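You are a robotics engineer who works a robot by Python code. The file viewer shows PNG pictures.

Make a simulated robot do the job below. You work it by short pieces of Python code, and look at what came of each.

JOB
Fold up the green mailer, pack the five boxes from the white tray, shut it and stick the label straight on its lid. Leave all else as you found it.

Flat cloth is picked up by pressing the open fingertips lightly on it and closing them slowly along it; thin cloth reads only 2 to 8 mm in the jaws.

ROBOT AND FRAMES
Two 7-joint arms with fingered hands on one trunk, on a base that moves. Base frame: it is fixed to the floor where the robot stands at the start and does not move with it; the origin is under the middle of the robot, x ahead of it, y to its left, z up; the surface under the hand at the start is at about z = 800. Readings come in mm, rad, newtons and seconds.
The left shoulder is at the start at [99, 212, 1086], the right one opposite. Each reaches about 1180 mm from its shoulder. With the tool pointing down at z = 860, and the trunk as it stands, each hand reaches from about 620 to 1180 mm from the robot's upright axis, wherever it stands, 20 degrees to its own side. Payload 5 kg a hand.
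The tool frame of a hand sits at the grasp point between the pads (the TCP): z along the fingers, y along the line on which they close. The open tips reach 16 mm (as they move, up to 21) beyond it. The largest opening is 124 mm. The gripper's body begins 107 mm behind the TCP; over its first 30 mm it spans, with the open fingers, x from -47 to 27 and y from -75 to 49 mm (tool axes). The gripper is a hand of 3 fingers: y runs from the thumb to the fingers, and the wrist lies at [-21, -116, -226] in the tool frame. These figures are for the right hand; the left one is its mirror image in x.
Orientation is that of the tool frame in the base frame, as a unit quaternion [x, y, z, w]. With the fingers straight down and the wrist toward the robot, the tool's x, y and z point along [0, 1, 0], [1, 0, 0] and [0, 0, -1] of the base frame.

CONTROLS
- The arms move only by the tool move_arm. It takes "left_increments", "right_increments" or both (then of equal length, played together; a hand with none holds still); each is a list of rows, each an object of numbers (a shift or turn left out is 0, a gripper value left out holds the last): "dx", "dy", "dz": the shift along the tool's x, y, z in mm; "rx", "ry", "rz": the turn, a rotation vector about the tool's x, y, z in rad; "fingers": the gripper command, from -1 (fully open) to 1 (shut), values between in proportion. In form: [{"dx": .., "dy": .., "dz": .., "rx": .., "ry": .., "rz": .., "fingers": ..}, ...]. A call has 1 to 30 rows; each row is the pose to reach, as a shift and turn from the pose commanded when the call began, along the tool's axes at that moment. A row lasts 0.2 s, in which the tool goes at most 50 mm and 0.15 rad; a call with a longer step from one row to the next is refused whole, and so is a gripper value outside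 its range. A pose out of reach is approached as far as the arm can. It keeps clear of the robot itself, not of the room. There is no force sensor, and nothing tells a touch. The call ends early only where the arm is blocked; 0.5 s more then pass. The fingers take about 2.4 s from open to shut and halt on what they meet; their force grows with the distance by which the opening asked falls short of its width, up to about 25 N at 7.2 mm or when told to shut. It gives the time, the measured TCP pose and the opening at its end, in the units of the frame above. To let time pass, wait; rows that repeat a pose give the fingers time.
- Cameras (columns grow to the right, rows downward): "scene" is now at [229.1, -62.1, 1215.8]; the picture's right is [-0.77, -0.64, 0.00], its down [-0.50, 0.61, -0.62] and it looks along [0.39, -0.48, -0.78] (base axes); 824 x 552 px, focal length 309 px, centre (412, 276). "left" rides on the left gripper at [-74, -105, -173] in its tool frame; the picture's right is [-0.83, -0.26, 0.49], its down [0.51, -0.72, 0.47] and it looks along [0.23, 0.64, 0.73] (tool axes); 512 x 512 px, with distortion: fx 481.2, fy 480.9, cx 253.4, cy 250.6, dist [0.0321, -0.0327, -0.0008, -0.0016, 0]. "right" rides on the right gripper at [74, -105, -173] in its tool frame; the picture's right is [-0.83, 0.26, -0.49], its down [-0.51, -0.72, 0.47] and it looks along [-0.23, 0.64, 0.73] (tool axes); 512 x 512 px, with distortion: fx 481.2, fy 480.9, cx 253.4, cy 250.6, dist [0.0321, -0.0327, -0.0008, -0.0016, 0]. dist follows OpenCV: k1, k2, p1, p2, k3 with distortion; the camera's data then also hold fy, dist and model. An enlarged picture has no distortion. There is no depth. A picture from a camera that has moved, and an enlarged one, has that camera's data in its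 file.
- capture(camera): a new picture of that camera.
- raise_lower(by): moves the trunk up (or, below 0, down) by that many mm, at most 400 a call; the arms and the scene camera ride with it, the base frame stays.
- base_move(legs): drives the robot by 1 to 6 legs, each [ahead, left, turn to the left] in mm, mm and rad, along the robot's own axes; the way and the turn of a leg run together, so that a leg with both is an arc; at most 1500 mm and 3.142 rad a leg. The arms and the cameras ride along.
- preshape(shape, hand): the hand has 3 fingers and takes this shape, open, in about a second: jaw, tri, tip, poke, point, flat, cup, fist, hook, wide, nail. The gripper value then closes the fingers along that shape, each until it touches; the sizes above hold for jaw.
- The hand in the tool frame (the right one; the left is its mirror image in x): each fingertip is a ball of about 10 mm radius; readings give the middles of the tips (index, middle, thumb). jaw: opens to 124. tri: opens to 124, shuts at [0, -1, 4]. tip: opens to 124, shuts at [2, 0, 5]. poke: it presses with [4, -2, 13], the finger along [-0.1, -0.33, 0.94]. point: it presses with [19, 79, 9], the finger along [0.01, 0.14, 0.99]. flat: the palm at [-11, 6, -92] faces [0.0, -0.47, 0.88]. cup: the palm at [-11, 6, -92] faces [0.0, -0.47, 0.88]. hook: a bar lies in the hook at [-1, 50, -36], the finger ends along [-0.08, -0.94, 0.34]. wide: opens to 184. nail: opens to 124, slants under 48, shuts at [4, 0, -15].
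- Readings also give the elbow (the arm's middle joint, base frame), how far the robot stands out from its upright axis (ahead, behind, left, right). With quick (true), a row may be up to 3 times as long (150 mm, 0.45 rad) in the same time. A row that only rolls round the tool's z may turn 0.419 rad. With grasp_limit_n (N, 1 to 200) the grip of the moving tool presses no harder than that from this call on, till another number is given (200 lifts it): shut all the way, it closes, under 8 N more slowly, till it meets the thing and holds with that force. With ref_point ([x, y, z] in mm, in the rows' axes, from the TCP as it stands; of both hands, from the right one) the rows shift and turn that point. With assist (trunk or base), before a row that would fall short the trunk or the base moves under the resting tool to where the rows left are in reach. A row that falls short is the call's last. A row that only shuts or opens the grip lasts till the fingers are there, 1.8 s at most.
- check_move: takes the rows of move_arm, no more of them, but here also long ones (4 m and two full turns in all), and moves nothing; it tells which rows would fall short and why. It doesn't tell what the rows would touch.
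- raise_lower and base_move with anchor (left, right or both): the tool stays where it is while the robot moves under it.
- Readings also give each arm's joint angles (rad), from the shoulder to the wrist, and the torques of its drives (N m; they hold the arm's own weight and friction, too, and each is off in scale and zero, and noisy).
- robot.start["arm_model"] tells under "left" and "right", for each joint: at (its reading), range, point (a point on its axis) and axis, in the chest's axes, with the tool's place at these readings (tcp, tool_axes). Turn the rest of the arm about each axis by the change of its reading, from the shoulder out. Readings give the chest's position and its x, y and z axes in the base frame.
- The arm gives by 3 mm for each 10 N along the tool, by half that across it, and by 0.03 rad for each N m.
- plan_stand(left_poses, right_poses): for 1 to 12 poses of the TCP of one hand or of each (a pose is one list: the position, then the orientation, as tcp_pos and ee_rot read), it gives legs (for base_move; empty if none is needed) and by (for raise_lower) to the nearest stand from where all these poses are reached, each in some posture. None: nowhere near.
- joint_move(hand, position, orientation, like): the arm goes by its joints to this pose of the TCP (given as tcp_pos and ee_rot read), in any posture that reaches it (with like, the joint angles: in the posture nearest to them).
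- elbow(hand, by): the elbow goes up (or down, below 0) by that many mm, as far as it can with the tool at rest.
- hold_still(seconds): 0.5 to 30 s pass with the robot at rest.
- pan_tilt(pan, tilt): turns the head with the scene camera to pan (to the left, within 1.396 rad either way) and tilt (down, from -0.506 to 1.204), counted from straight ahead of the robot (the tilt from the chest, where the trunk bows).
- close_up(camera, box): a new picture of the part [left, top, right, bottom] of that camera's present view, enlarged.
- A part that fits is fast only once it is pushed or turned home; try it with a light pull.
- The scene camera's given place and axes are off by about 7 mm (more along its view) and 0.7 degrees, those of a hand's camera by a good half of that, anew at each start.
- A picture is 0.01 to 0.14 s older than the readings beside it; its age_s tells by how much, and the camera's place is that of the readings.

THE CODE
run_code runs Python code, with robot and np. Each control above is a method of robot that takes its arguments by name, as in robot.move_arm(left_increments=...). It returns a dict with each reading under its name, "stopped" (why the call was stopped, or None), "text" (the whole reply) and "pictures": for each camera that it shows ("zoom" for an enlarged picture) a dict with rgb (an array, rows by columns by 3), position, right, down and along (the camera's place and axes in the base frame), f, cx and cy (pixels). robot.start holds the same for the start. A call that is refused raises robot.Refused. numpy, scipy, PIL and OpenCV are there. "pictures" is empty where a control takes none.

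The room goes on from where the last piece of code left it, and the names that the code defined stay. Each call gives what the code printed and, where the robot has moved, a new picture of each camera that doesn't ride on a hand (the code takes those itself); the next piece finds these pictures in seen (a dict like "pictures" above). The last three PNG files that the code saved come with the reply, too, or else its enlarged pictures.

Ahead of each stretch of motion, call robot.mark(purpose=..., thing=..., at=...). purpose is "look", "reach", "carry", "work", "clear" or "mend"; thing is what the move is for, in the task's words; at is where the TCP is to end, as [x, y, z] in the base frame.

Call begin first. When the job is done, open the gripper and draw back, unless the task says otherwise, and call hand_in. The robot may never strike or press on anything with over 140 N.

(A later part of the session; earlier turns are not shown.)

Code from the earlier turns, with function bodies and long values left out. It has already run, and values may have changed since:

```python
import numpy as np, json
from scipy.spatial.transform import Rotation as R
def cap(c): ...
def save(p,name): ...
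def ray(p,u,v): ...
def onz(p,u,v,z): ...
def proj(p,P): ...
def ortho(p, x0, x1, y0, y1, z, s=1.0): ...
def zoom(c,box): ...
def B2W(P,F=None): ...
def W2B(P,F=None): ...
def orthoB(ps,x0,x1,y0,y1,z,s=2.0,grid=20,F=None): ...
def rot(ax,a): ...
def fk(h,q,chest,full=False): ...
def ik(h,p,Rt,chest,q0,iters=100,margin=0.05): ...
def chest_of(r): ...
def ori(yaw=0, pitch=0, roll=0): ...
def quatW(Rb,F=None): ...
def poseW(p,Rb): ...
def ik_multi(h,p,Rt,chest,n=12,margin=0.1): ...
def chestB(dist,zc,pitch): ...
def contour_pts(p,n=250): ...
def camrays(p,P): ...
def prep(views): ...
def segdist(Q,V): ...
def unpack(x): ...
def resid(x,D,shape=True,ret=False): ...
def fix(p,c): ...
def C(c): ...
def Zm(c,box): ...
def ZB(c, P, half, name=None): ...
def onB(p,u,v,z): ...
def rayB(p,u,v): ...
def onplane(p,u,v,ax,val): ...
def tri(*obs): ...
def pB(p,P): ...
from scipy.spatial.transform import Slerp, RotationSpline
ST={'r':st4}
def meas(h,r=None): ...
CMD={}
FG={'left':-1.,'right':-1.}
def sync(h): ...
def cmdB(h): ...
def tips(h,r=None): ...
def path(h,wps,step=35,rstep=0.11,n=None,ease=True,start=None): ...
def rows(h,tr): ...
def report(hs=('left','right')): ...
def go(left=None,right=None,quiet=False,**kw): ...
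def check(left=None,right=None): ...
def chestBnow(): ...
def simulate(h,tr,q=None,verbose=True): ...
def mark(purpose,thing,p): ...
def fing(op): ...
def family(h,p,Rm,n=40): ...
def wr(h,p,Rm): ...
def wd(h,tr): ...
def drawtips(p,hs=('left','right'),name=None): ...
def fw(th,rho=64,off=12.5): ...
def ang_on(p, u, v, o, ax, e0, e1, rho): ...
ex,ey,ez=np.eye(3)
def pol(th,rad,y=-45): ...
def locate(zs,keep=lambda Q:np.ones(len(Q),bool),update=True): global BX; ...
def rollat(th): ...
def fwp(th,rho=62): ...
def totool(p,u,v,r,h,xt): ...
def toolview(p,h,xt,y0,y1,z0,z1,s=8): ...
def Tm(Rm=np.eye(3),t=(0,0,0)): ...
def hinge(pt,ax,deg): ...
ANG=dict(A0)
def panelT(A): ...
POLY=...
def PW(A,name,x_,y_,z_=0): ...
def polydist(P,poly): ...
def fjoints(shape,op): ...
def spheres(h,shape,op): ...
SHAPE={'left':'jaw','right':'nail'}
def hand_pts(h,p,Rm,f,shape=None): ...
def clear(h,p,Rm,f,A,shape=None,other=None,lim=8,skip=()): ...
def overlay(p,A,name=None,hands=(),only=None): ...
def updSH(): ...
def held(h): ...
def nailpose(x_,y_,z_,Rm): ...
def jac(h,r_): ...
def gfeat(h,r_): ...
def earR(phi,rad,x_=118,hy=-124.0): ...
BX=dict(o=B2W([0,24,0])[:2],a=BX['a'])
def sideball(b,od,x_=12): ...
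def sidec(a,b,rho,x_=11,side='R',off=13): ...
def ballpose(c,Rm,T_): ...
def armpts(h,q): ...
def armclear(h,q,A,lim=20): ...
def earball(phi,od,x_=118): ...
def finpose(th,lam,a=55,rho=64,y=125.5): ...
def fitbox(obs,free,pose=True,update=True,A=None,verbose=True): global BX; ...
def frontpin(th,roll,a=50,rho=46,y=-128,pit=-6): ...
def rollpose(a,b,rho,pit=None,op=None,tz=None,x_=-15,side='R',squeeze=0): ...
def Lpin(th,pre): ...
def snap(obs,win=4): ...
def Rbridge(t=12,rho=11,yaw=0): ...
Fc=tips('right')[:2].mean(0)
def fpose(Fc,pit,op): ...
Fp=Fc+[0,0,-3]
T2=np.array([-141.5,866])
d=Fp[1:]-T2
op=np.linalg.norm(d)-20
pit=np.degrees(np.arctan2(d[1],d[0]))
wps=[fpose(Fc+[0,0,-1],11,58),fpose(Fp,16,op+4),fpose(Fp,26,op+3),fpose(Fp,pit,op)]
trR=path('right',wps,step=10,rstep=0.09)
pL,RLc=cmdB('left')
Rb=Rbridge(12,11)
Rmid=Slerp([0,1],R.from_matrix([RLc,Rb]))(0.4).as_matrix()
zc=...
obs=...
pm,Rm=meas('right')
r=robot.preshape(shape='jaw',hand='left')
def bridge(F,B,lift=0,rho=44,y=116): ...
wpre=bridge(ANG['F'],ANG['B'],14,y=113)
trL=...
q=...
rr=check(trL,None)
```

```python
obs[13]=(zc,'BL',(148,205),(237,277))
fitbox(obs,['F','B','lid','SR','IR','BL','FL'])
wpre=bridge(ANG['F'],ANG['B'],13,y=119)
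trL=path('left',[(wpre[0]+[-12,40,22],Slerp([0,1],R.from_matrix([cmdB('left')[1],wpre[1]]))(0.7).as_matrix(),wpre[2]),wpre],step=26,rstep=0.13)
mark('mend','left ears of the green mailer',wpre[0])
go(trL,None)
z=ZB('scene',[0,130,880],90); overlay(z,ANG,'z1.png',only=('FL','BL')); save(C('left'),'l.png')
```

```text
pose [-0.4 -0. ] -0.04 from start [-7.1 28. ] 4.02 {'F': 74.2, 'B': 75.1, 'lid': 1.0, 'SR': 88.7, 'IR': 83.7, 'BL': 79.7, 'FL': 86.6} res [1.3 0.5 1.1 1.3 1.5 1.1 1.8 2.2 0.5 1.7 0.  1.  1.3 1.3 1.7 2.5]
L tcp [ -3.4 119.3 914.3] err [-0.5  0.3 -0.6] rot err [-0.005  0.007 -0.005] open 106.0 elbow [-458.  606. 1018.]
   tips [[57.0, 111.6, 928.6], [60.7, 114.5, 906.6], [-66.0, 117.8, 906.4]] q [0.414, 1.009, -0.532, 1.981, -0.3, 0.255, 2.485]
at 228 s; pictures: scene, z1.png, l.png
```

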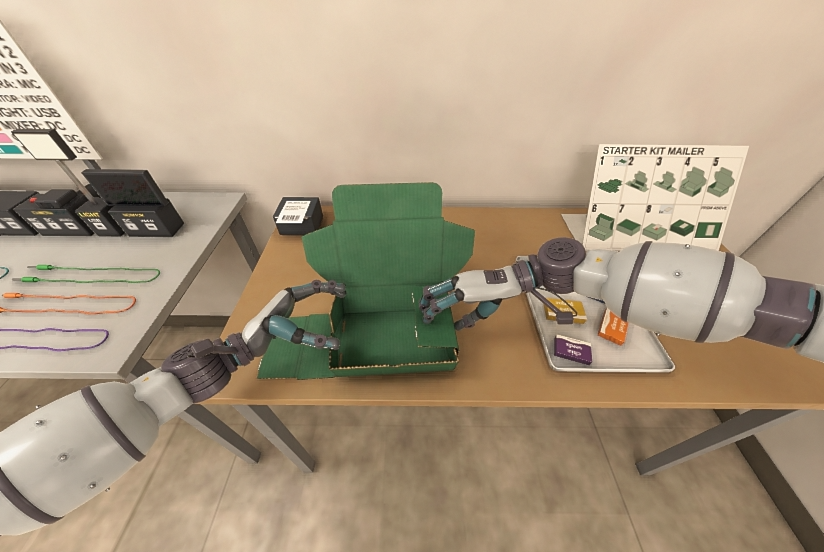

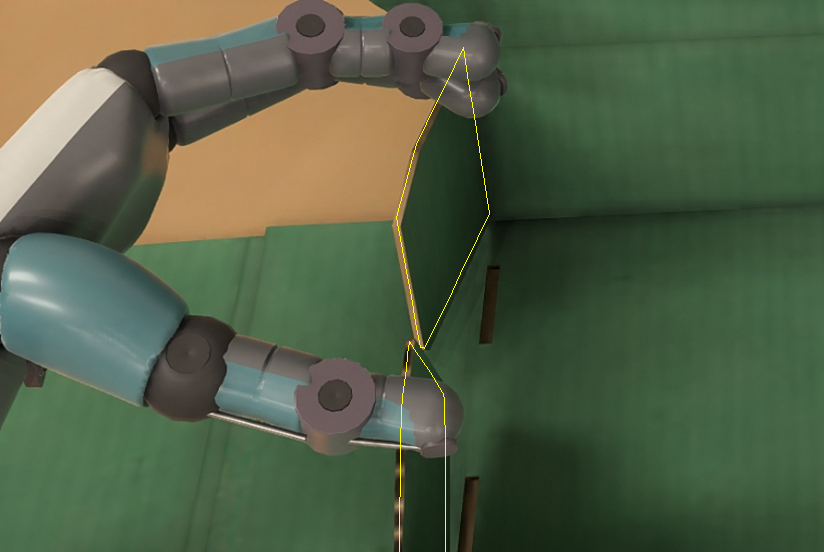

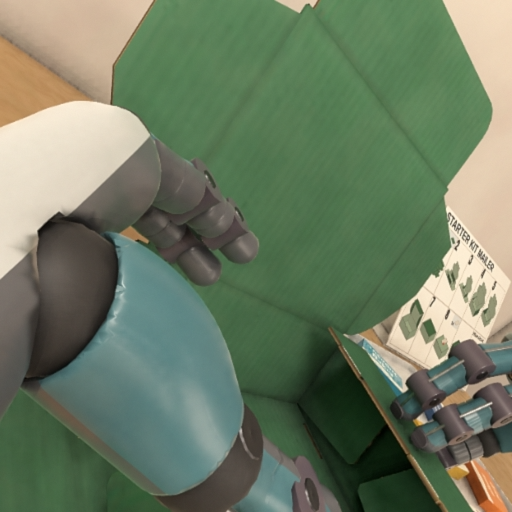

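```python
wps=[bridge(74.2,75.1,2,y=119),bridge(79,79.5,-1,y=119),bridge(85,85,-2,y=118),bridge(91,91,-3,y=117),bridge(91,91,-6,y=117)]
trL=[wps[0][:2]+(FG['left'],)]+path('left',wps[1:],start=wps[0],n=10,ease=False)
mark('work','left ears of the green mailer',wps[-1][0])
go(trL,None); print(ST['r']['left_joint torques']); report(['right'])
A=dict(ANG,F=90,B=90,FL=88,BL=85,FR=90,SR=90)
zc=ZB('scene',[0,0,860],170); overlay(zc,A,'z1.png'); save(C('left'),'l.png'); save(C('right'),'r.png')
```

```text
L tcp [ -4.1 116.7 890.7] err [-1.1 -0.3  4.1] rot err [ 0.    -0.002 -0.001] open 54.5 elbow [-475.  582.  980.]
   tips [[29.9, 108.9, 907.7], [36.8, 112.7, 885.0], [-38.7, 113.4, 886.4]] q [0.372, 0.92, -0.48, 1.909, -0.326, 0.354, 2.361]
[7.26, 22.7, 5.94, 8.85, -0.95, -0.58, -0.49]
R tcp [ -13.8 -106.4  889.5] err [-1.2  0.1  2.3] rot err [ 0.    -0.002  0.001] open 62.1 elbow [-309. -602. 1160.]
   tips [[-21.4, -68.9, 906.2], [2.4, -68.9, 906.7], [-13.9, -140.4, 864.2]] q [1.539, 0.983, -1.583, 1.806, -0.56, 0.709, 1.536]
at 230 s; pictures: scene, z1.png, l.png, r.png
```

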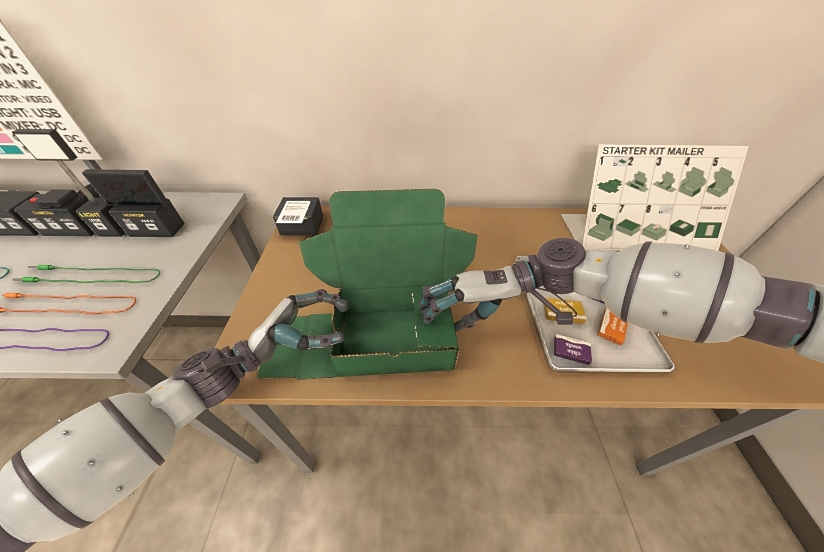

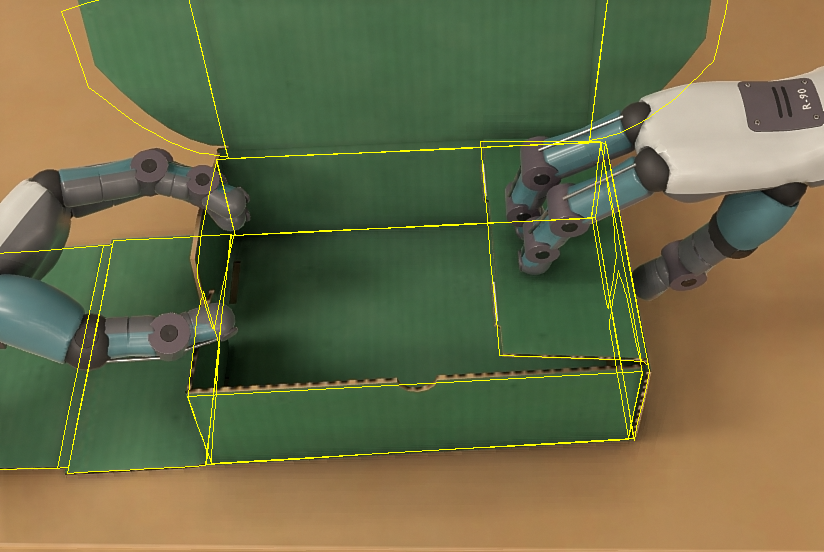

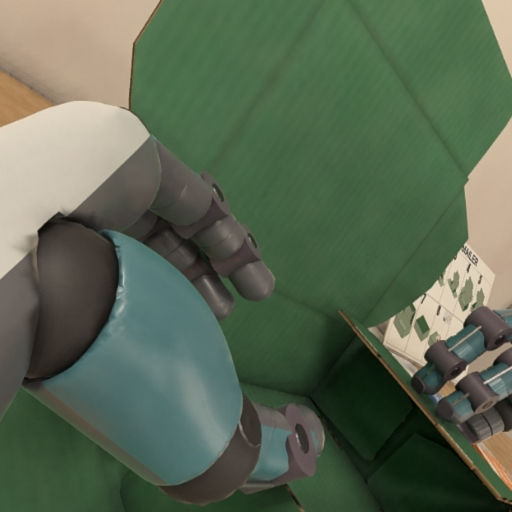

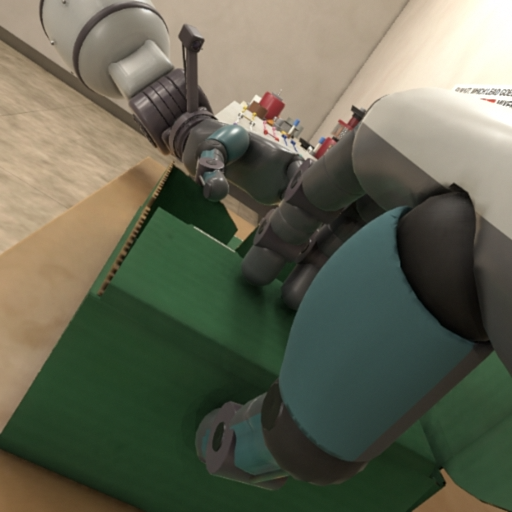

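```python
def view(name='z1.png',c=(0,-20,900),half=240,ov=False):
    z_=ZB('scene',list(c),half)
    if ov: overlay(z_,ANG,name)
    else: save(z_,name)
    return z_
zc=view('z1.png'); za=ZB('scene',[-70,-110,870],45,'z2.png'); zb=ZB('scene',[40,130,870],60,'z3.png')
```

```text
at 230 s; pictures: z1.png, z2.png, z3.png
```

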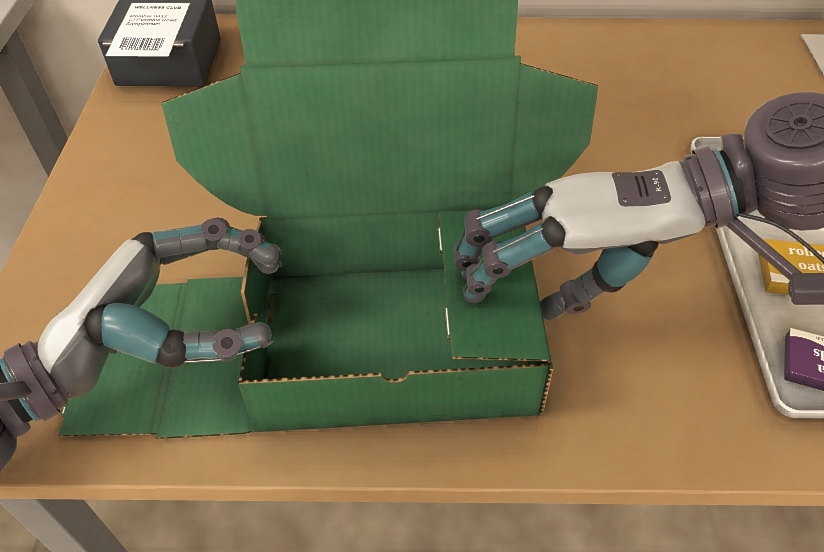

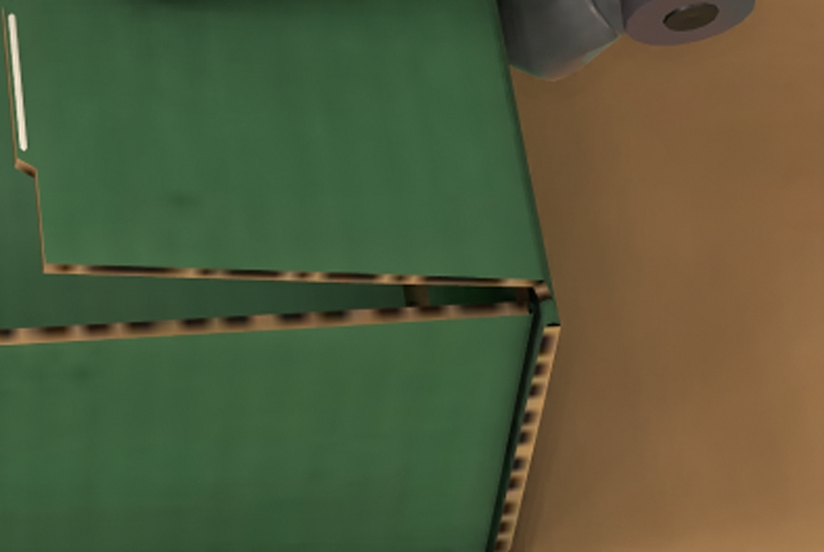

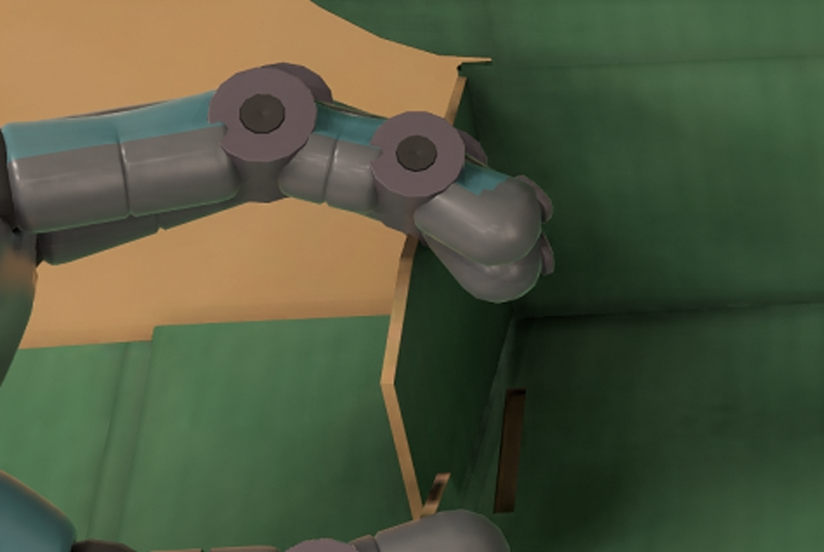

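```python
obs=[(zc,'SL',(-85.3,209.5),(156,438)),(zc,'IL',(-78.3,295.4),(59,436)),(zc,'F',(-164.5,125),(240,382)),(za,'F',(-164.5,-125),(535,305)),
(zb,'B',(166,125.5),(460,64)),(zc,'lid',(332.5,117.8),(241,66)),(zc,'lid',(332.5,-117.8),(520,57)),(zc,'WL',(299,189),(162,102)),(zc,'WR',(299,-189),(597,86)),
(za,'IR',(-78.3,-295.4),(44,268)),(za,'SR',(-85.3,-209.5),(553,327)),(zb,'base',(27.5,122),(505,512)),(zb,'base',(62,122),(515,391)),(zb,'BL',(148,205),(388,385)),(zc,'base',(-84.5,-127),(541,415))]
fitbox(obs,['F','B','lid','SR','IR','BL']); report()
pL,RLc=cmdB('left'); opc=(1-FG['left'])*62
def tiltL(dth,dx,dz,dop):
    Rm=rot(ey,np.radians(dth))@RLc; th_=np.array([-38,0,-4.]); p_=pL+th_-rot(ey,np.radians(dth))@th_+[dx,0,dz]; return (p_,Rm,fing(opc+dop))
trL=[tiltL(1.5,-1.5,0.5,-4),tiltL(3,-3.5,1,-8),tiltL(4.5,-5.5,1.5,-11),tiltL(5.5,-7,2,-12),tiltL(5.5,-7,2,-12)]
go(trL,None); print(ST['r']['left_joint torques'])
zc=view('z1.png'); za=ZB('scene',[-70,-110,870],45,'z2.png'); zb=ZB('scene',[40,130,870],60,'z3.png')
```

```text
pose [-0.2  0.1] 0.02 from start [-7.3 28.2] 4.03 {'F': 92.6, 'B': 83.3, 'lid': -1.6, 'SR': 89.6, 'IR': 82.9, 'BL': 83.5} res [1.4 0.2 0.5 1.1 0.7 1.8 1.8 0.9 1.7 1.  0.9 0.8 0.9 0.4 1.5]
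L tcp [ -3.9 116.5 890.7] err [-1.1 -0.3  4.1] rot err [ 0.    -0.002 -0.001] open 54.5 elbow [-474.  582.  980.]
   tips [[30.1, 108.7, 907.7], [37.0, 112.5, 885.0], [-38.5, 113.3, 886.4]] q [0.372, 0.92, -0.48, 1.909, -0.326, 0.354, 2.361]
R tcp [ -13.7 -106.6  889.5] err [-1.2  0.1  2.3] rot err [ 0.    -0.002  0.001] open 62.1 elbow [-309. -602. 1160.]
   tips [[-21.2, -69.1, 906.2], [2.6, -69.1, 906.7], [-13.7, -140.6, 864.2]] q [1.539, 0.983, -1.583, 1.806, -0.56, 0.709, 1.536]
L tcp [ -9.5 117.2 890.1] err [0.1 0.3 5.2] rot err [-0.    -0.01  -0.003] open 43.6 elbow [-467.  598.  999.]
   tips [[18.7, 109.8, 900.7], [25.7, 113.5, 881.3], [-41.4, 114.2, 888.2]] q [0.394, 0.972, -0.531, 1.937, -0.302, 0.305, 2.431]
[5.65, 23.43, 4.84, 7.05, -1.22, -0.29, -0.64]
at 232 s; pictures: scene, z1.png, z2.png, z3.png
```

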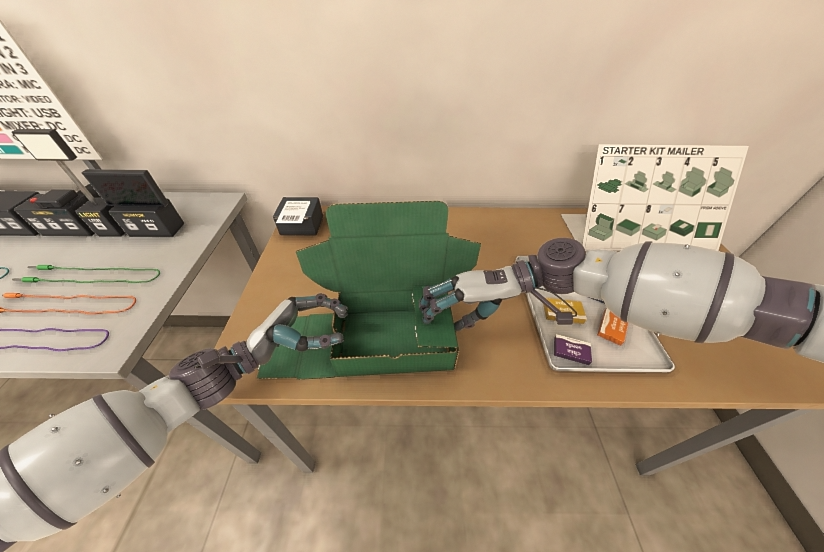

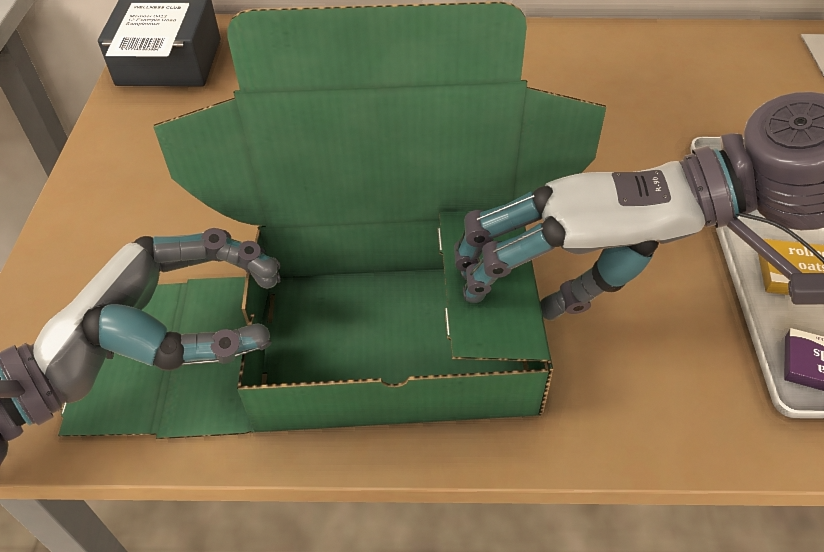

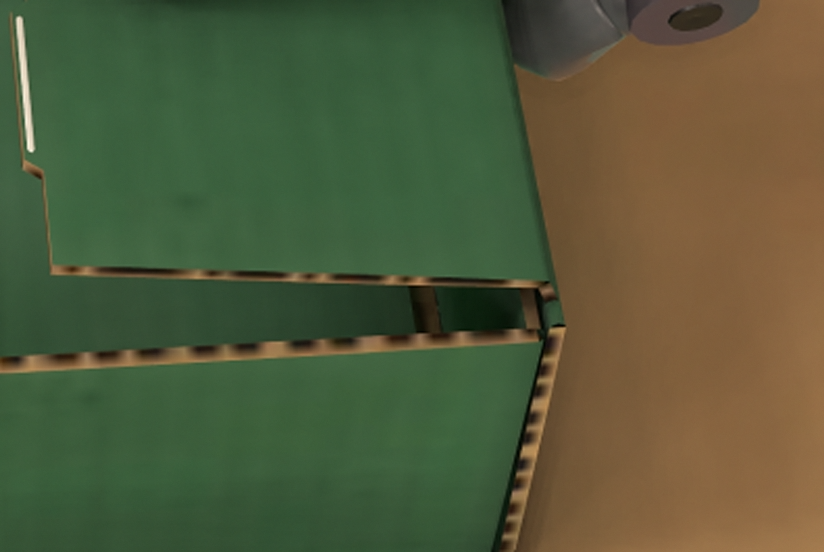

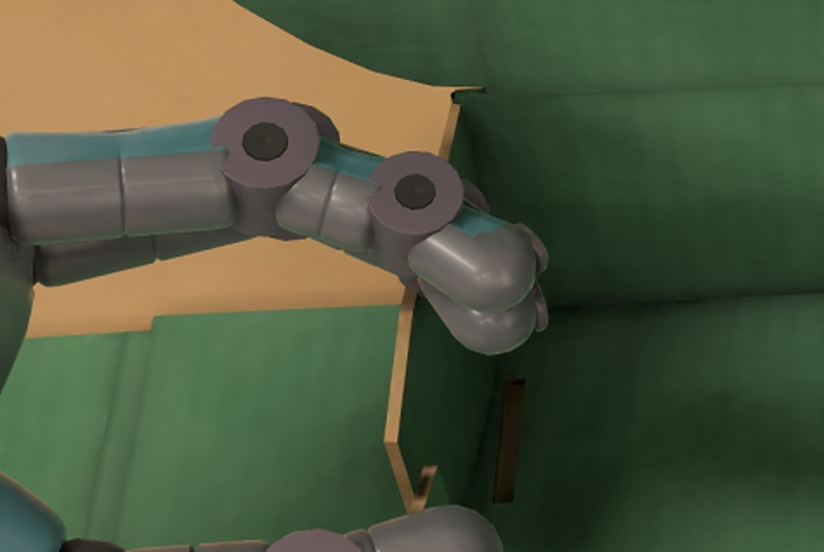

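```python
obs=[(zc,'SL',(-85.3,209.5),(156,438)),(zc,'IL',(-78.3,295.4),(59,436)),(zc,'F',(-164.5,125),(239,389)),(za,'F',(-164.5,-125),(542,335)),
(zb,'B',(166,125.5),(454,93)),(zc,'lid',(332.5,117.8),(235,92)),(zc,'lid',(332.5,-117.8),(526,81)),(zc,'WL',(299,189),(154,125)),(zc,'WR',(299,-189),(606,106)),
(za,'IR',(-78.3,-295.4),(51,270)),(za,'SR',(-85.3,-209.5),(559,327)),(zb,'base',(27.5,122),(503,502)),(zb,'base',(62,122),(514,380)),(zb,'BL',(148,205),(391,442)),(zc,'base',(-84.5,-127),(541,415))]
fitbox(obs,['F','B','lid','SR','IR','BL'])
plan=[(90,95,57,dict(tz=63)),(90,110,57,dict(tz=62)),(90,125,56,dict(tz=61))]
wps=[rollpose(a,b,rho,x_=-13,**kw) for a,b,rho,kw in plan]
wps=[(w[0]+[0,-1,0],w[1],w[2]) for w in wps]
trR=path('right',wps,step=7,rstep=0.07)
mark('work','right inner wall of the green mailer',wps[-1][0])
go(None,trR); print(ST['r']['right_joint torques'])
A=dict(ANG,SR=90,IR=125,FR=90,BR=90)
zc=ZB('scene',[0,-60,860],140); overlay(zc,A,'z1.png'); save(C('right'),'r.png'); save(C('left'),'l.png')
```

```text
pose [0.3 0. ] 0.05 from start [-7.  28.2] 4.08 {'F': 88.4, 'B': 91.5, 'lid': -1.3, 'SR': 89.5, 'IR': 83.6, 'BL': 83.5} res [1.3 0.4 0.6 0.6 0.3 2.  1.6 0.9 1.6 0.9 0.9 0.8 0.9 0.4 1.6]
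R tcp [ -13.8 -106.4  868.3] err [-0.8 -0.1  1.4] rot err [ 0.    -0.001 -0.004] open 51.9 elbow [-215. -555. 1286.]
   tips [[-21.9, -71.4, 863.9], [2.0, -70.8, 864.4], [-14.4, -142.2, 865.0]] q [2.021, 0.803, -2.061, 1.911, -1.154, 0.609, 2.267]
[35.49, 0.33, 13.31, 2.18, 0.31, -0.19, 0.03]
at 234 s; pictures: scene, z1.png, r.png, l.png
```

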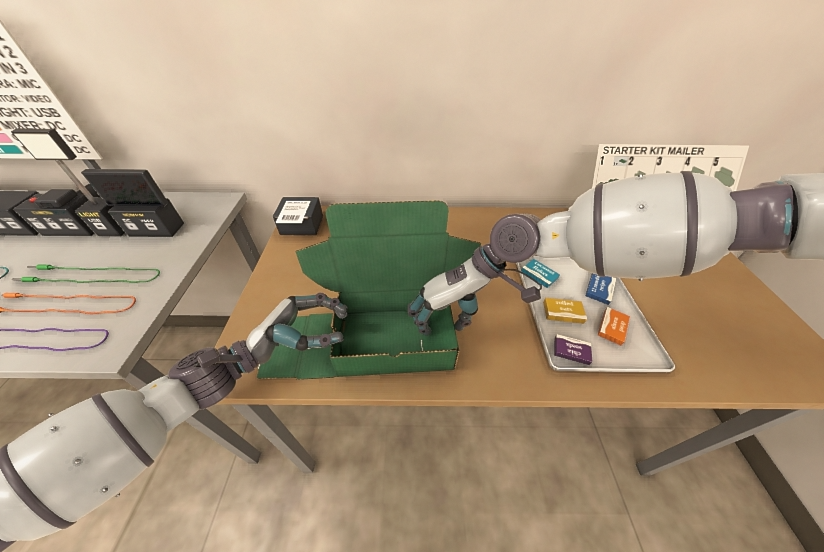

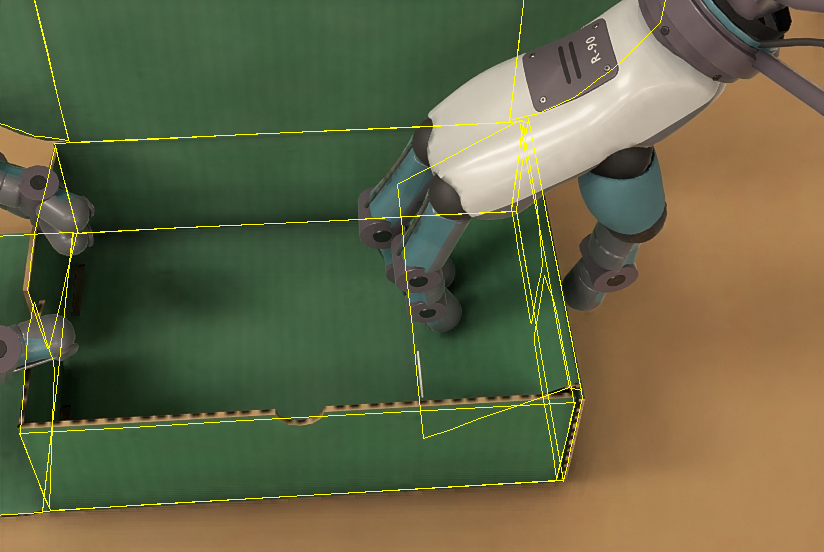

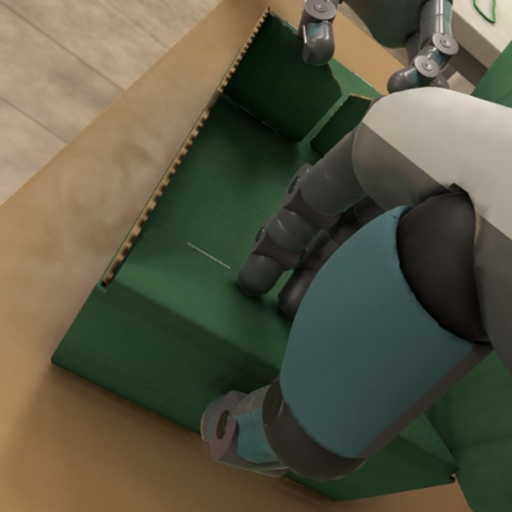

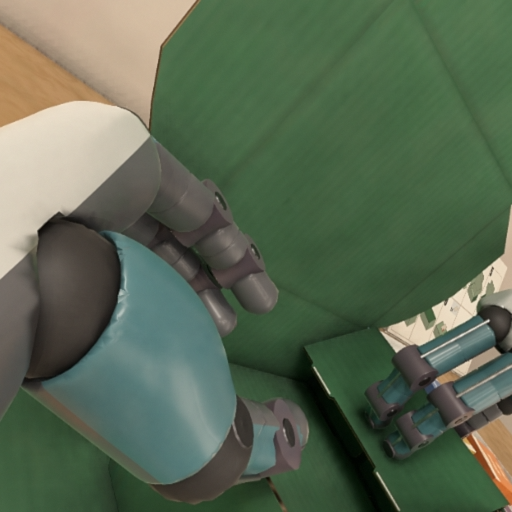

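```python
plan=[(90,138,54,dict(tz=60)),(90,151,52,dict(tz=58)),(90,165,50,dict(tz=53,squeeze=1)),(90,180,48,dict(tz=45,squeeze=3))]
wps=[rollpose(a,b,rho,x_=-13,**kw) for a,b,rho,kw in plan]
wps=[(w[0]+[0,-0.5,-1],w[1],w[2]) for w in wps]
trR=path('right',wps,step=6,rstep=0.06)
trR+=[(wps[-1][0],wps[-1][1],1.0)]
mark('work','right inner wall of the green mailer',wps[-1][0])
go(None,trR); print(ST['r']['right_joint torques']); print(ST['r']['text'][-300:])
A=dict(ANG,SR=90,IR=180,FR=90,BR=90)
zc=ZB('scene',[0,-90,840],90); save(zc,'z1.png'); save(C('right'),'r.png'); zl=ZB('left',[20,-122,830],70,'l.png')
```

```text
R tcp [ -13.2 -122.4  847.6] err [-0.2  1.7  4.4] rot err [ 0.008 -0.003 -0.004] open 35.3 elbow [-160. -479. 1344.]
   tips [[-20.8, -100.6, 835.0], [3.2, -98.3, 833.2], [-14.2, -145.6, 853.4]] q [2.161, 0.593, -2.238, 1.908, -1.459, 0.737, 2.681]
[35.57, 2.07, 7.37, -0.21, -0.47, 1.37, -0.16]
6]
trunk travel left (down, up): [-475.0, 88.0]
robot x, y, heading: [-122.6, -144.5, -0.335]
stands out: [682.0, 260.0, 695.0, 548.0]
chest position: [-88.1, -155.7, 1294.5]
chest axes: [[0.8706, -0.3032, -0.3875], [0.3288, 0.9444, -0.0002], [0.3661, -0.1272, 0.9219]]
head pan, tilt: [0.002, 0.799]
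at 245 s; pictures: scene, z1.png, r.png, l.png
```

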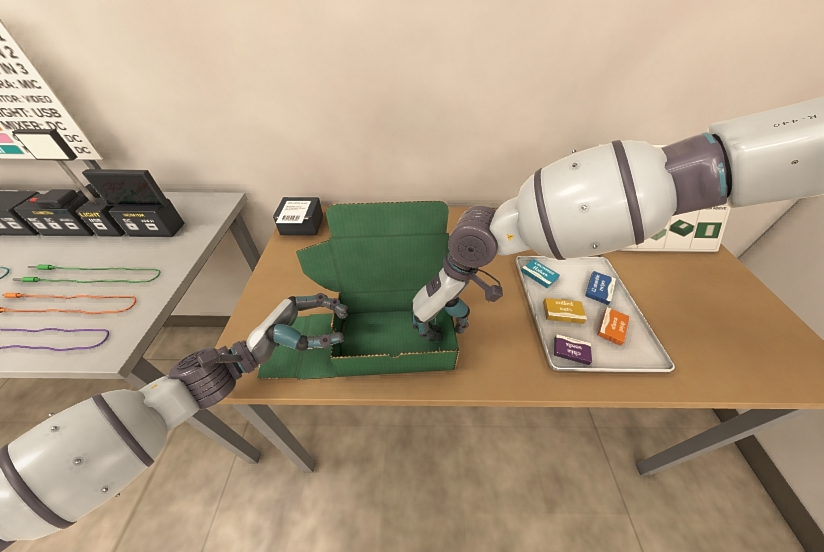

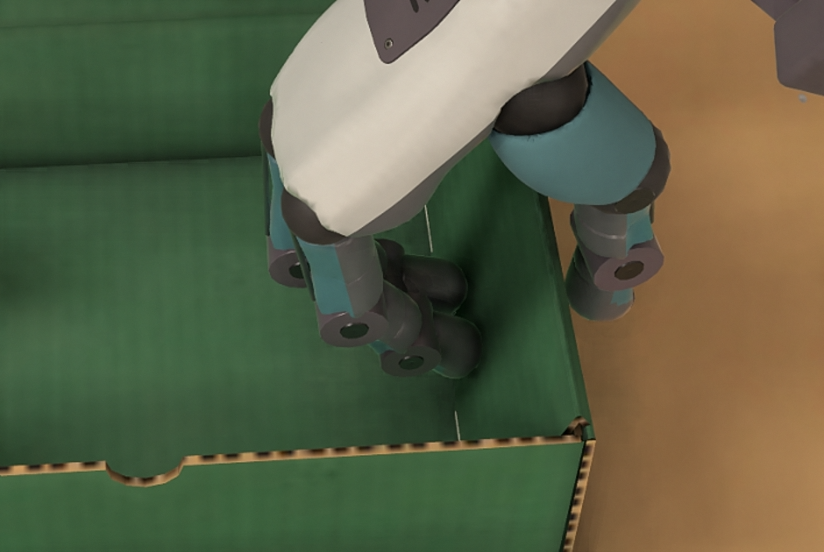

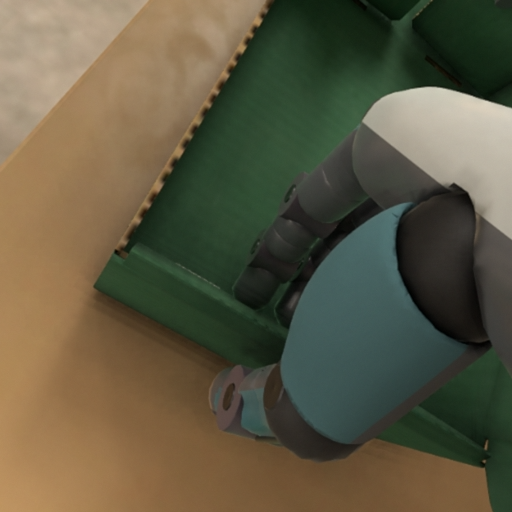

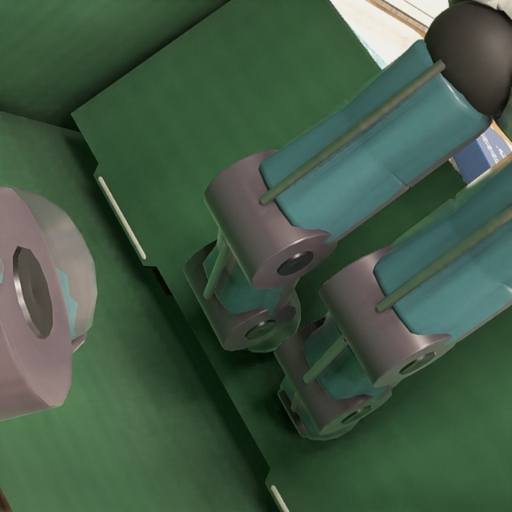

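```python
print(onB(zc,431,250,804),onB(zc,456,411,804))
print(onB(zl,143,258,804),onB(zl,101,177,804),tri((zc,431,250),(zl,143,258)),onB(zl,166,291,802.5),onB(zl,73,112,803))
for b in (165,170,175): print(b,PW(dict(ANG,SR=90,IR=b),'IR',31,-297,-1.5).round(1))
save(Zm('left',[int(v) for v in np.r_[pB(C('left'),[40,-118,803])[0]-30,pB(C('left'),[40,-118,803])[0]+30]]),'z1.png')
ZB('scene',[-78,-122,880],35,'z2.png'); report()
```

```text
[  36.41046512 -101.2166676   804.        ] [ -27.85115604 -101.72093009  804.        ]
[  35.39563699 -112.03217646  804.        ] [  62.41783744 -114.00359215  804.        ] (array([  31.6, -100.4,  809.5]), [0.8, 0.8]) [  26.55648826 -118.30518096  802.5       ] [  87.83206038 -121.89396347  803.        ]
165 [ 31.  -99.6 805. ]
170 [  31.  -106.5  803.1]
175 [  31.  -113.5  801.7]
L tcp [ -9.7 117.2 891.5] err [0.1 0.3 6.6] rot err [-0.001 -0.013 -0.004] open 41.8 elbow [-466.  599. 1000.]
   tips [[18.4, 109.7, 902.2], [23.9, 113.9, 879.2], [-41.4, 114.6, 885.9]] q [0.398, 0.976, -0.534, 1.939, -0.302, 0.304, 2.433]
R tcp [ -13.2 -122.4  847.6] err [-0.2  1.7  4.4] rot err [ 0.008 -0.003 -0.004] open 35.3 elbow [-160. -479. 1344.]
   tips [[-20.8, -100.6, 835.0], [3.2, -98.3, 833.2], [-14.2, -145.6, 853.4]] q [2.161, 0.593, -2.238, 1.908, -1.459, 0.737, 2.681]
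at 249 s; pictures: z1.png, z2.png
```

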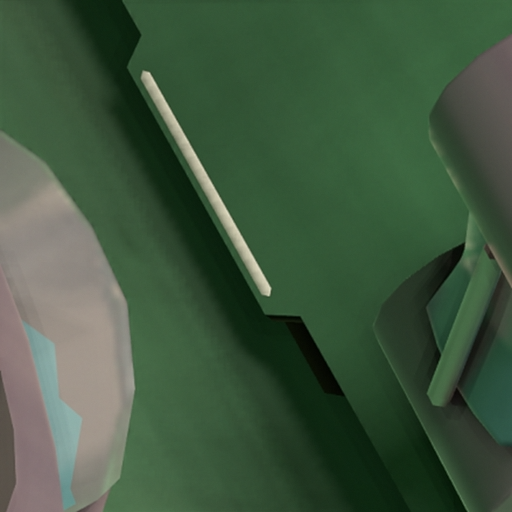

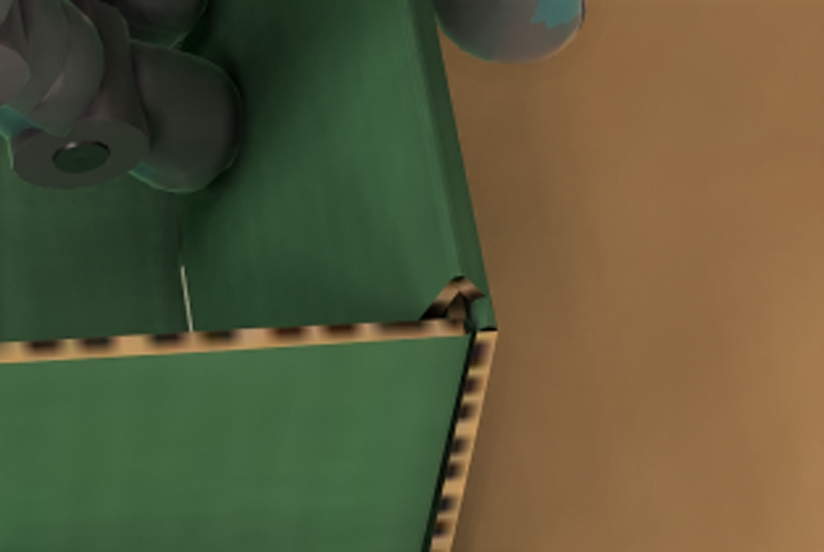

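```python
z1=Zm('right',[440,415,512,495]); save(z1,'z1.png')
z2=Zm('right',[90,220,180,310]); save(z2,'z2.png')
z3=ZB('left',[82,-120,880],30,'z3.png')
```

```text
at 253 s; pictures: z1.png, z2.png, z3.png
```

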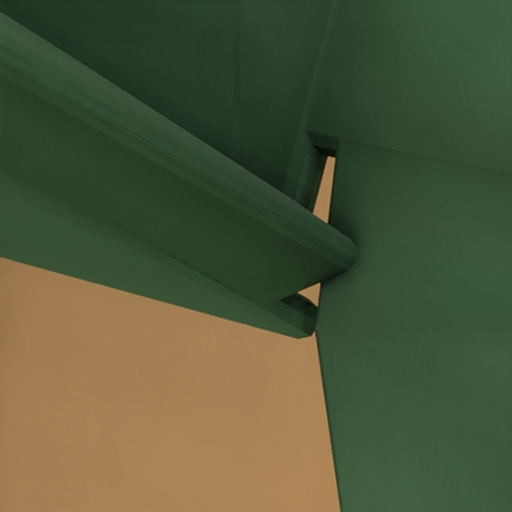

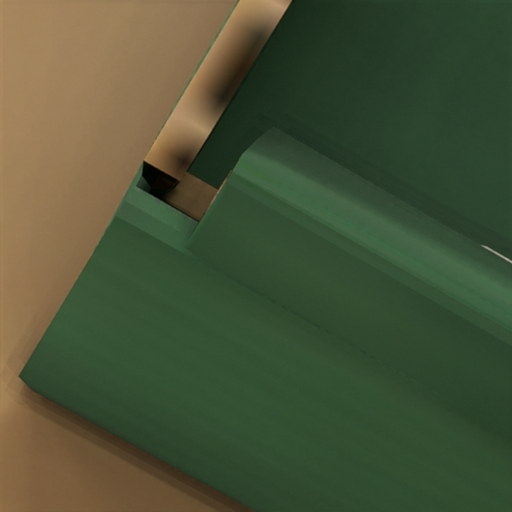

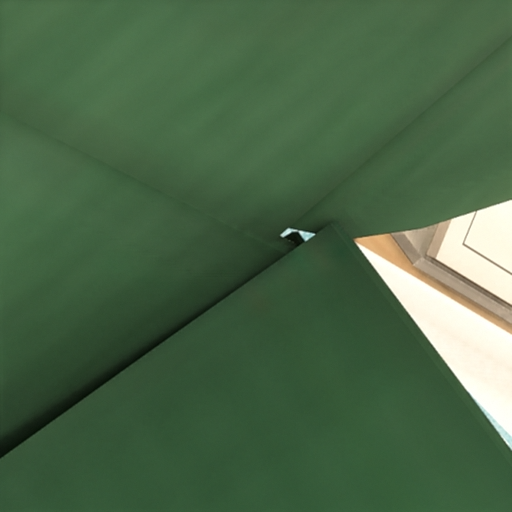

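```python
trL=[tiltL(4.7,-6,2,-10.5),tiltL(3.8,-4.8,2,-8.5)]
def pinchR(sF,zF,pit,op,x_=-13):
    Rm=ori(90,pit,0); return (np.array([x_,-sF,zF])-Rm@np.array([0,op/2+10,4.5]),Rm,fing(op))
w1=pinchR(94,833,-19,34); w2=pinchR(93,822,-14,33); w3=pinchR(104,819,-14,19); w4=pinchR(110,816,-13,11)
for w in (w1,w2,w3,w4): print(w[0].round(1),(w[0]+w[1]@[0,-(1-w[2])*31-10,3]).round(1))
trR=[w1,w1]+path('right',[w2,w3,w4],start=w1,step=4,ease=False)
trR+=[(w4[0],w4[1],1.0)]
go(trL,trR); print(ST['r']['right_joint torques'],ST['r']['time_s'])
zc=ZB('scene',[0,-90,840],90); save(zc,'z1.png'); z2=Zm('right',[60,200,512,512]); save(z2,'z2.png'); zl=ZB('left',[20,-122,830],70,'l.png')
```

```text
[ -13.  -118.1  846. ] [ -13.  -144.6  852. ]
[ -13.  -117.6  832.8] [ -13.  -144.1  836.3]
[ -13.  -121.8  828.1] [ -13.  -141.5  829.9]
[ -13.  -124.1  823.9] [ -13.  -139.9  824.4]
L tcp [ -9.2 116.7 890.3] err [-1.7 -0.2  4.2] rot err [-0.003 -0.009 -0.   ] open 46.5 elbow [-470.  592.  995.]
   tips [[21.1, 109.0, 902.8], [26.0, 112.5, 880.6], [-42.8, 115.8, 883.5]] q [0.38, 0.955, -0.511, 1.934, -0.305, 0.312, 2.403]
R tcp [ -13.1 -122.1  826.8] err [-0.1  2.   2.9] rot err [ 0.004 -0.008 -0.001] open 29.2 elbow [-182. -509. 1305.]
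   tips [[-21.4, -102.1, 817.9], [3.0, -100.8, 818.2], [-14.2, -141.8, 829.9]] q [2.075, 0.679, -2.189, 1.888, -1.393, 0.651, 2.524]
[36.51, 1.21, 10.2, 1.03, -0.25, 0.47, -0.04] 261.8
at 265 s; pictures: scene, z1.png, z2.png, l.png
```

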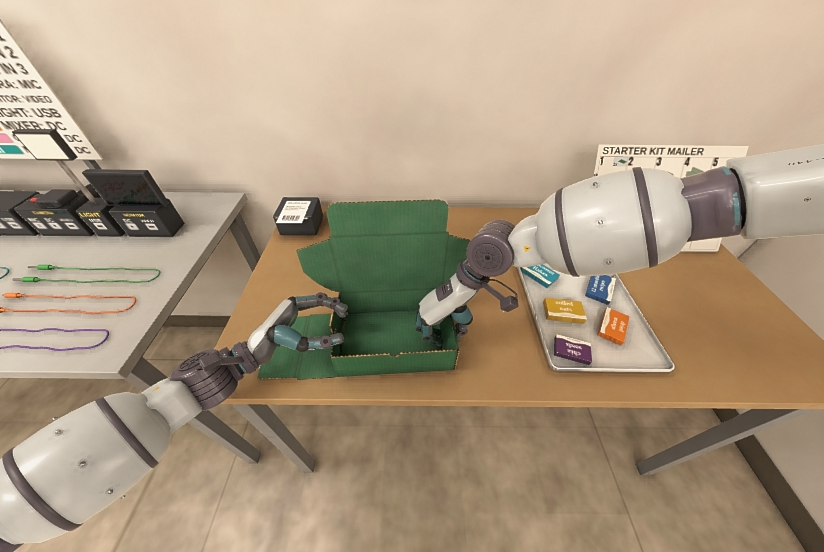

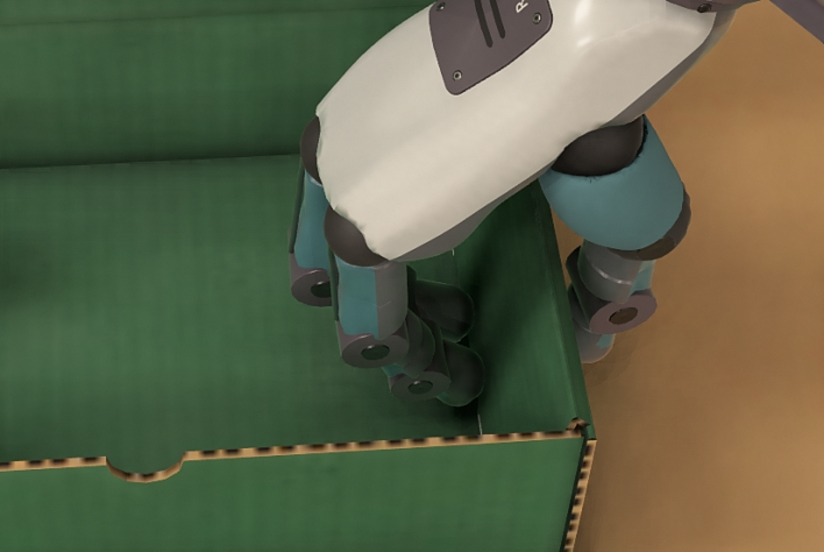

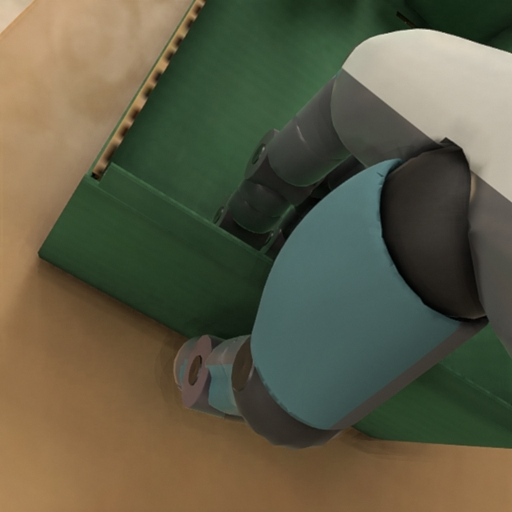

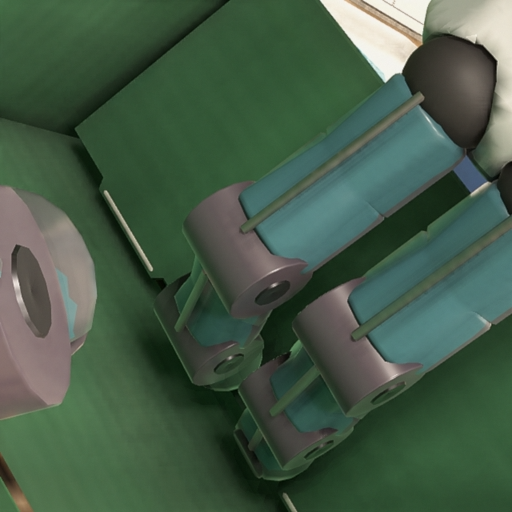

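```python
import inspect
report()
ps=C('scene'); pl=C('left'); pr_=C('right')
save(ps,'s.png') if False else None
print(BX,ANG)
```

```text
L tcp [ -9.2 116.7 890.3] err [-1.7 -0.2  4.2] rot err [-0.003 -0.009 -0.   ] open 46.5 elbow [-470.  592.  995.]
   tips [[21.1, 109.0, 902.8], [26.0, 112.5, 880.6], [-42.8, 115.8, 883.5]] q [0.38, 0.955, -0.511, 1.934, -0.305, 0.312, 2.403]
R tcp [ -13.1 -122.1  826.8] err [-0.1  2.   2.9] rot err [ 0.004 -0.008 -0.001] open 29.2 elbow [-182. -509. 1305.]
   tips [[-21.4, -102.1, 817.9], [3.0, -100.8, 818.2], [-14.2, -141.8, 829.9]] q [2.075, 0.679, -2.189, 1.888, -1.393, 0.651, 2.524]
{'o': array([ 446.8064138, -307.8914036]), 'a': np.float64(-0.2666705543225287)} {'F': np.float64(88.39352421478927), 'B': np.float64(91.51389989369005), 'FR': 100, 'FL': np.float64(86.59084754426192), 'BR': 90, 'BL': np.float64(83.49086620594922), 'SR': np.float64(89.536849063254), 'SL': 0, 'IR': np.float64(83.60055033619574), 'IL': 0, 'lid': np.float64(-1.2868157649272747), 'WR': 0, 'WL': 0, 'T': 0}
at 268 s; pictures: none, as the robot has not moved
```

```python
view('z1.png',c=(0,-20,880),half=220)
save(pl,'l.png'); save(pr_,'r.png')
```

```text
at 271 s; pictures: z1.png, l.png, r.png
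```

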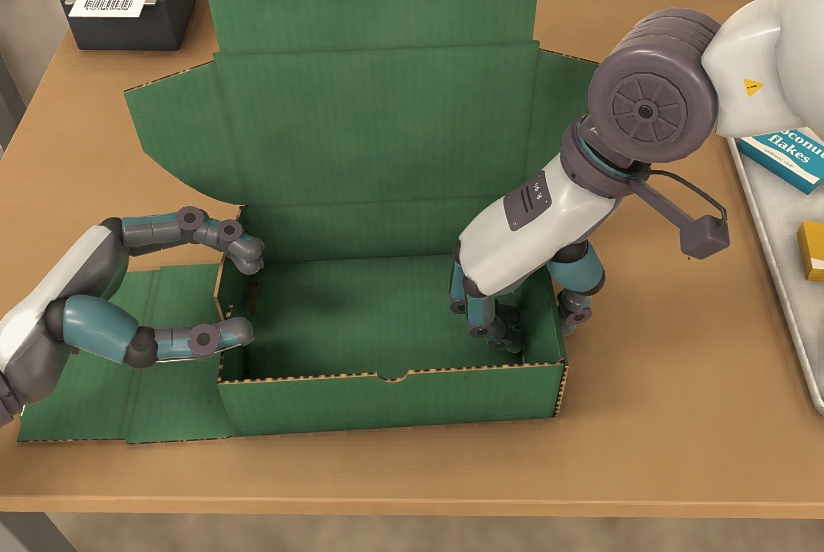

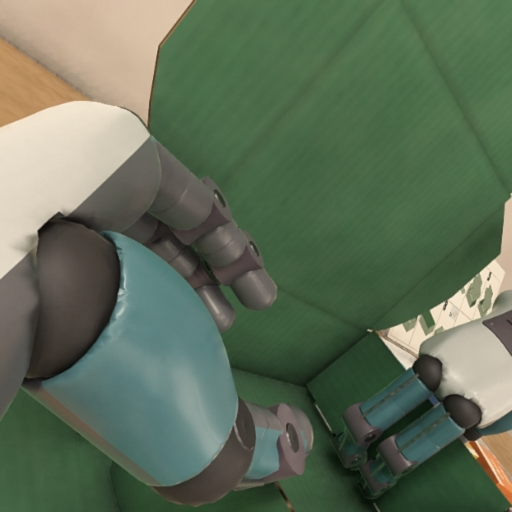

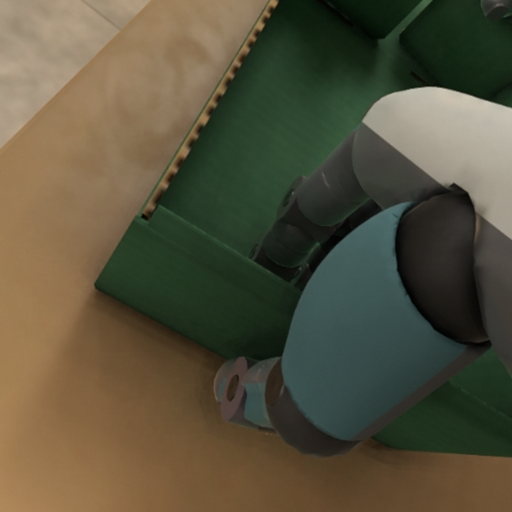

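```python
a=ZB('left',(0,-115,835),95,'z1.png')
b=ZB('right',(-60,-125,860),55,'z2.png')
c=ZB('scene',(-20,-115,840),75,'z3.png')
print(POLY)
```

```text
{'base': [(-84.5, -128.5), (84.5, -128.5), (84.5, 128.5), (-84.5, 128.5)], 'F': [(-164.5, -125), (-84.5, -125), (-84.5, 125), (-164.5, 125)], 'B': [(84.5, -125.5), (166, -125.5), (166, 125.5), (84.5, 125.5)], 'lid': [(166, -117.8), (332.5, -117.8), (332.5, 117.8), (166, 117.8)], 'T': [(332.5, -112.5), (390, -112.5), (402, -105), (406, -90), (406, 90), (402, 105), (390, 112.5), (332.5, 112.5)], 'FL': [(-162.6, 125), (-158.7, 179), (-147, 205), (-90, 205), (-87, 202), (-87, 125)], 'BL': [(164, 125.5), (160, 179.5), (148, 205), (90.5, 205), (87.5, 202), (87.5, 125.5)], 'SL': [(-85.3, 128.5), (85.3, 128.5), (85.3, 209.5), (-85.3, 209.5)], 'sL': [(-81.5, 209.5), (81.5, 209.5), (81.5, 216), (-81.5, 216)], 'IL': [(-81.5, 216), (81.5, 216), (78.3, 295.4), (-78.3, 295.4)], 'WL': [(168, 117.8), (172.8, 134.5), (184.2, 151.2), (205.4, 169.5), (237.7, 189), (299, 189), (324.2, 117.8)], 'FR': [(-162.6, -125), (-158.7, -179), (-147, -205), (-90, -205), (-87, -202), (-87, -125)], 'BR': [(164, -125.5), (160, -179.5), (148, -205), (90.5, -205), (87.5, -202), (87.5, -125.5)], 'SR': [(-85.3, -128.5), (85.3, -128.5), (85.3, -209.5), (-85.3, -209.5)], 'sR': [(-81.5, -209.5), (81.5, -209.5), (81.5, -216), (-81.5, -216)], 'IR': [(-81.5, -216), (81.5, -216), (78.3, -295.4), (-78.3, -295.4)], 'WR': [(168, -117.8), (172.8, -134.5), (184.2, -151.2), (205.4, -169.5), (237.7, -189), (299, -189), (324.2, -117.8)]}
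at 276 s; pictures: z1.png, z2.png, z3.png
```

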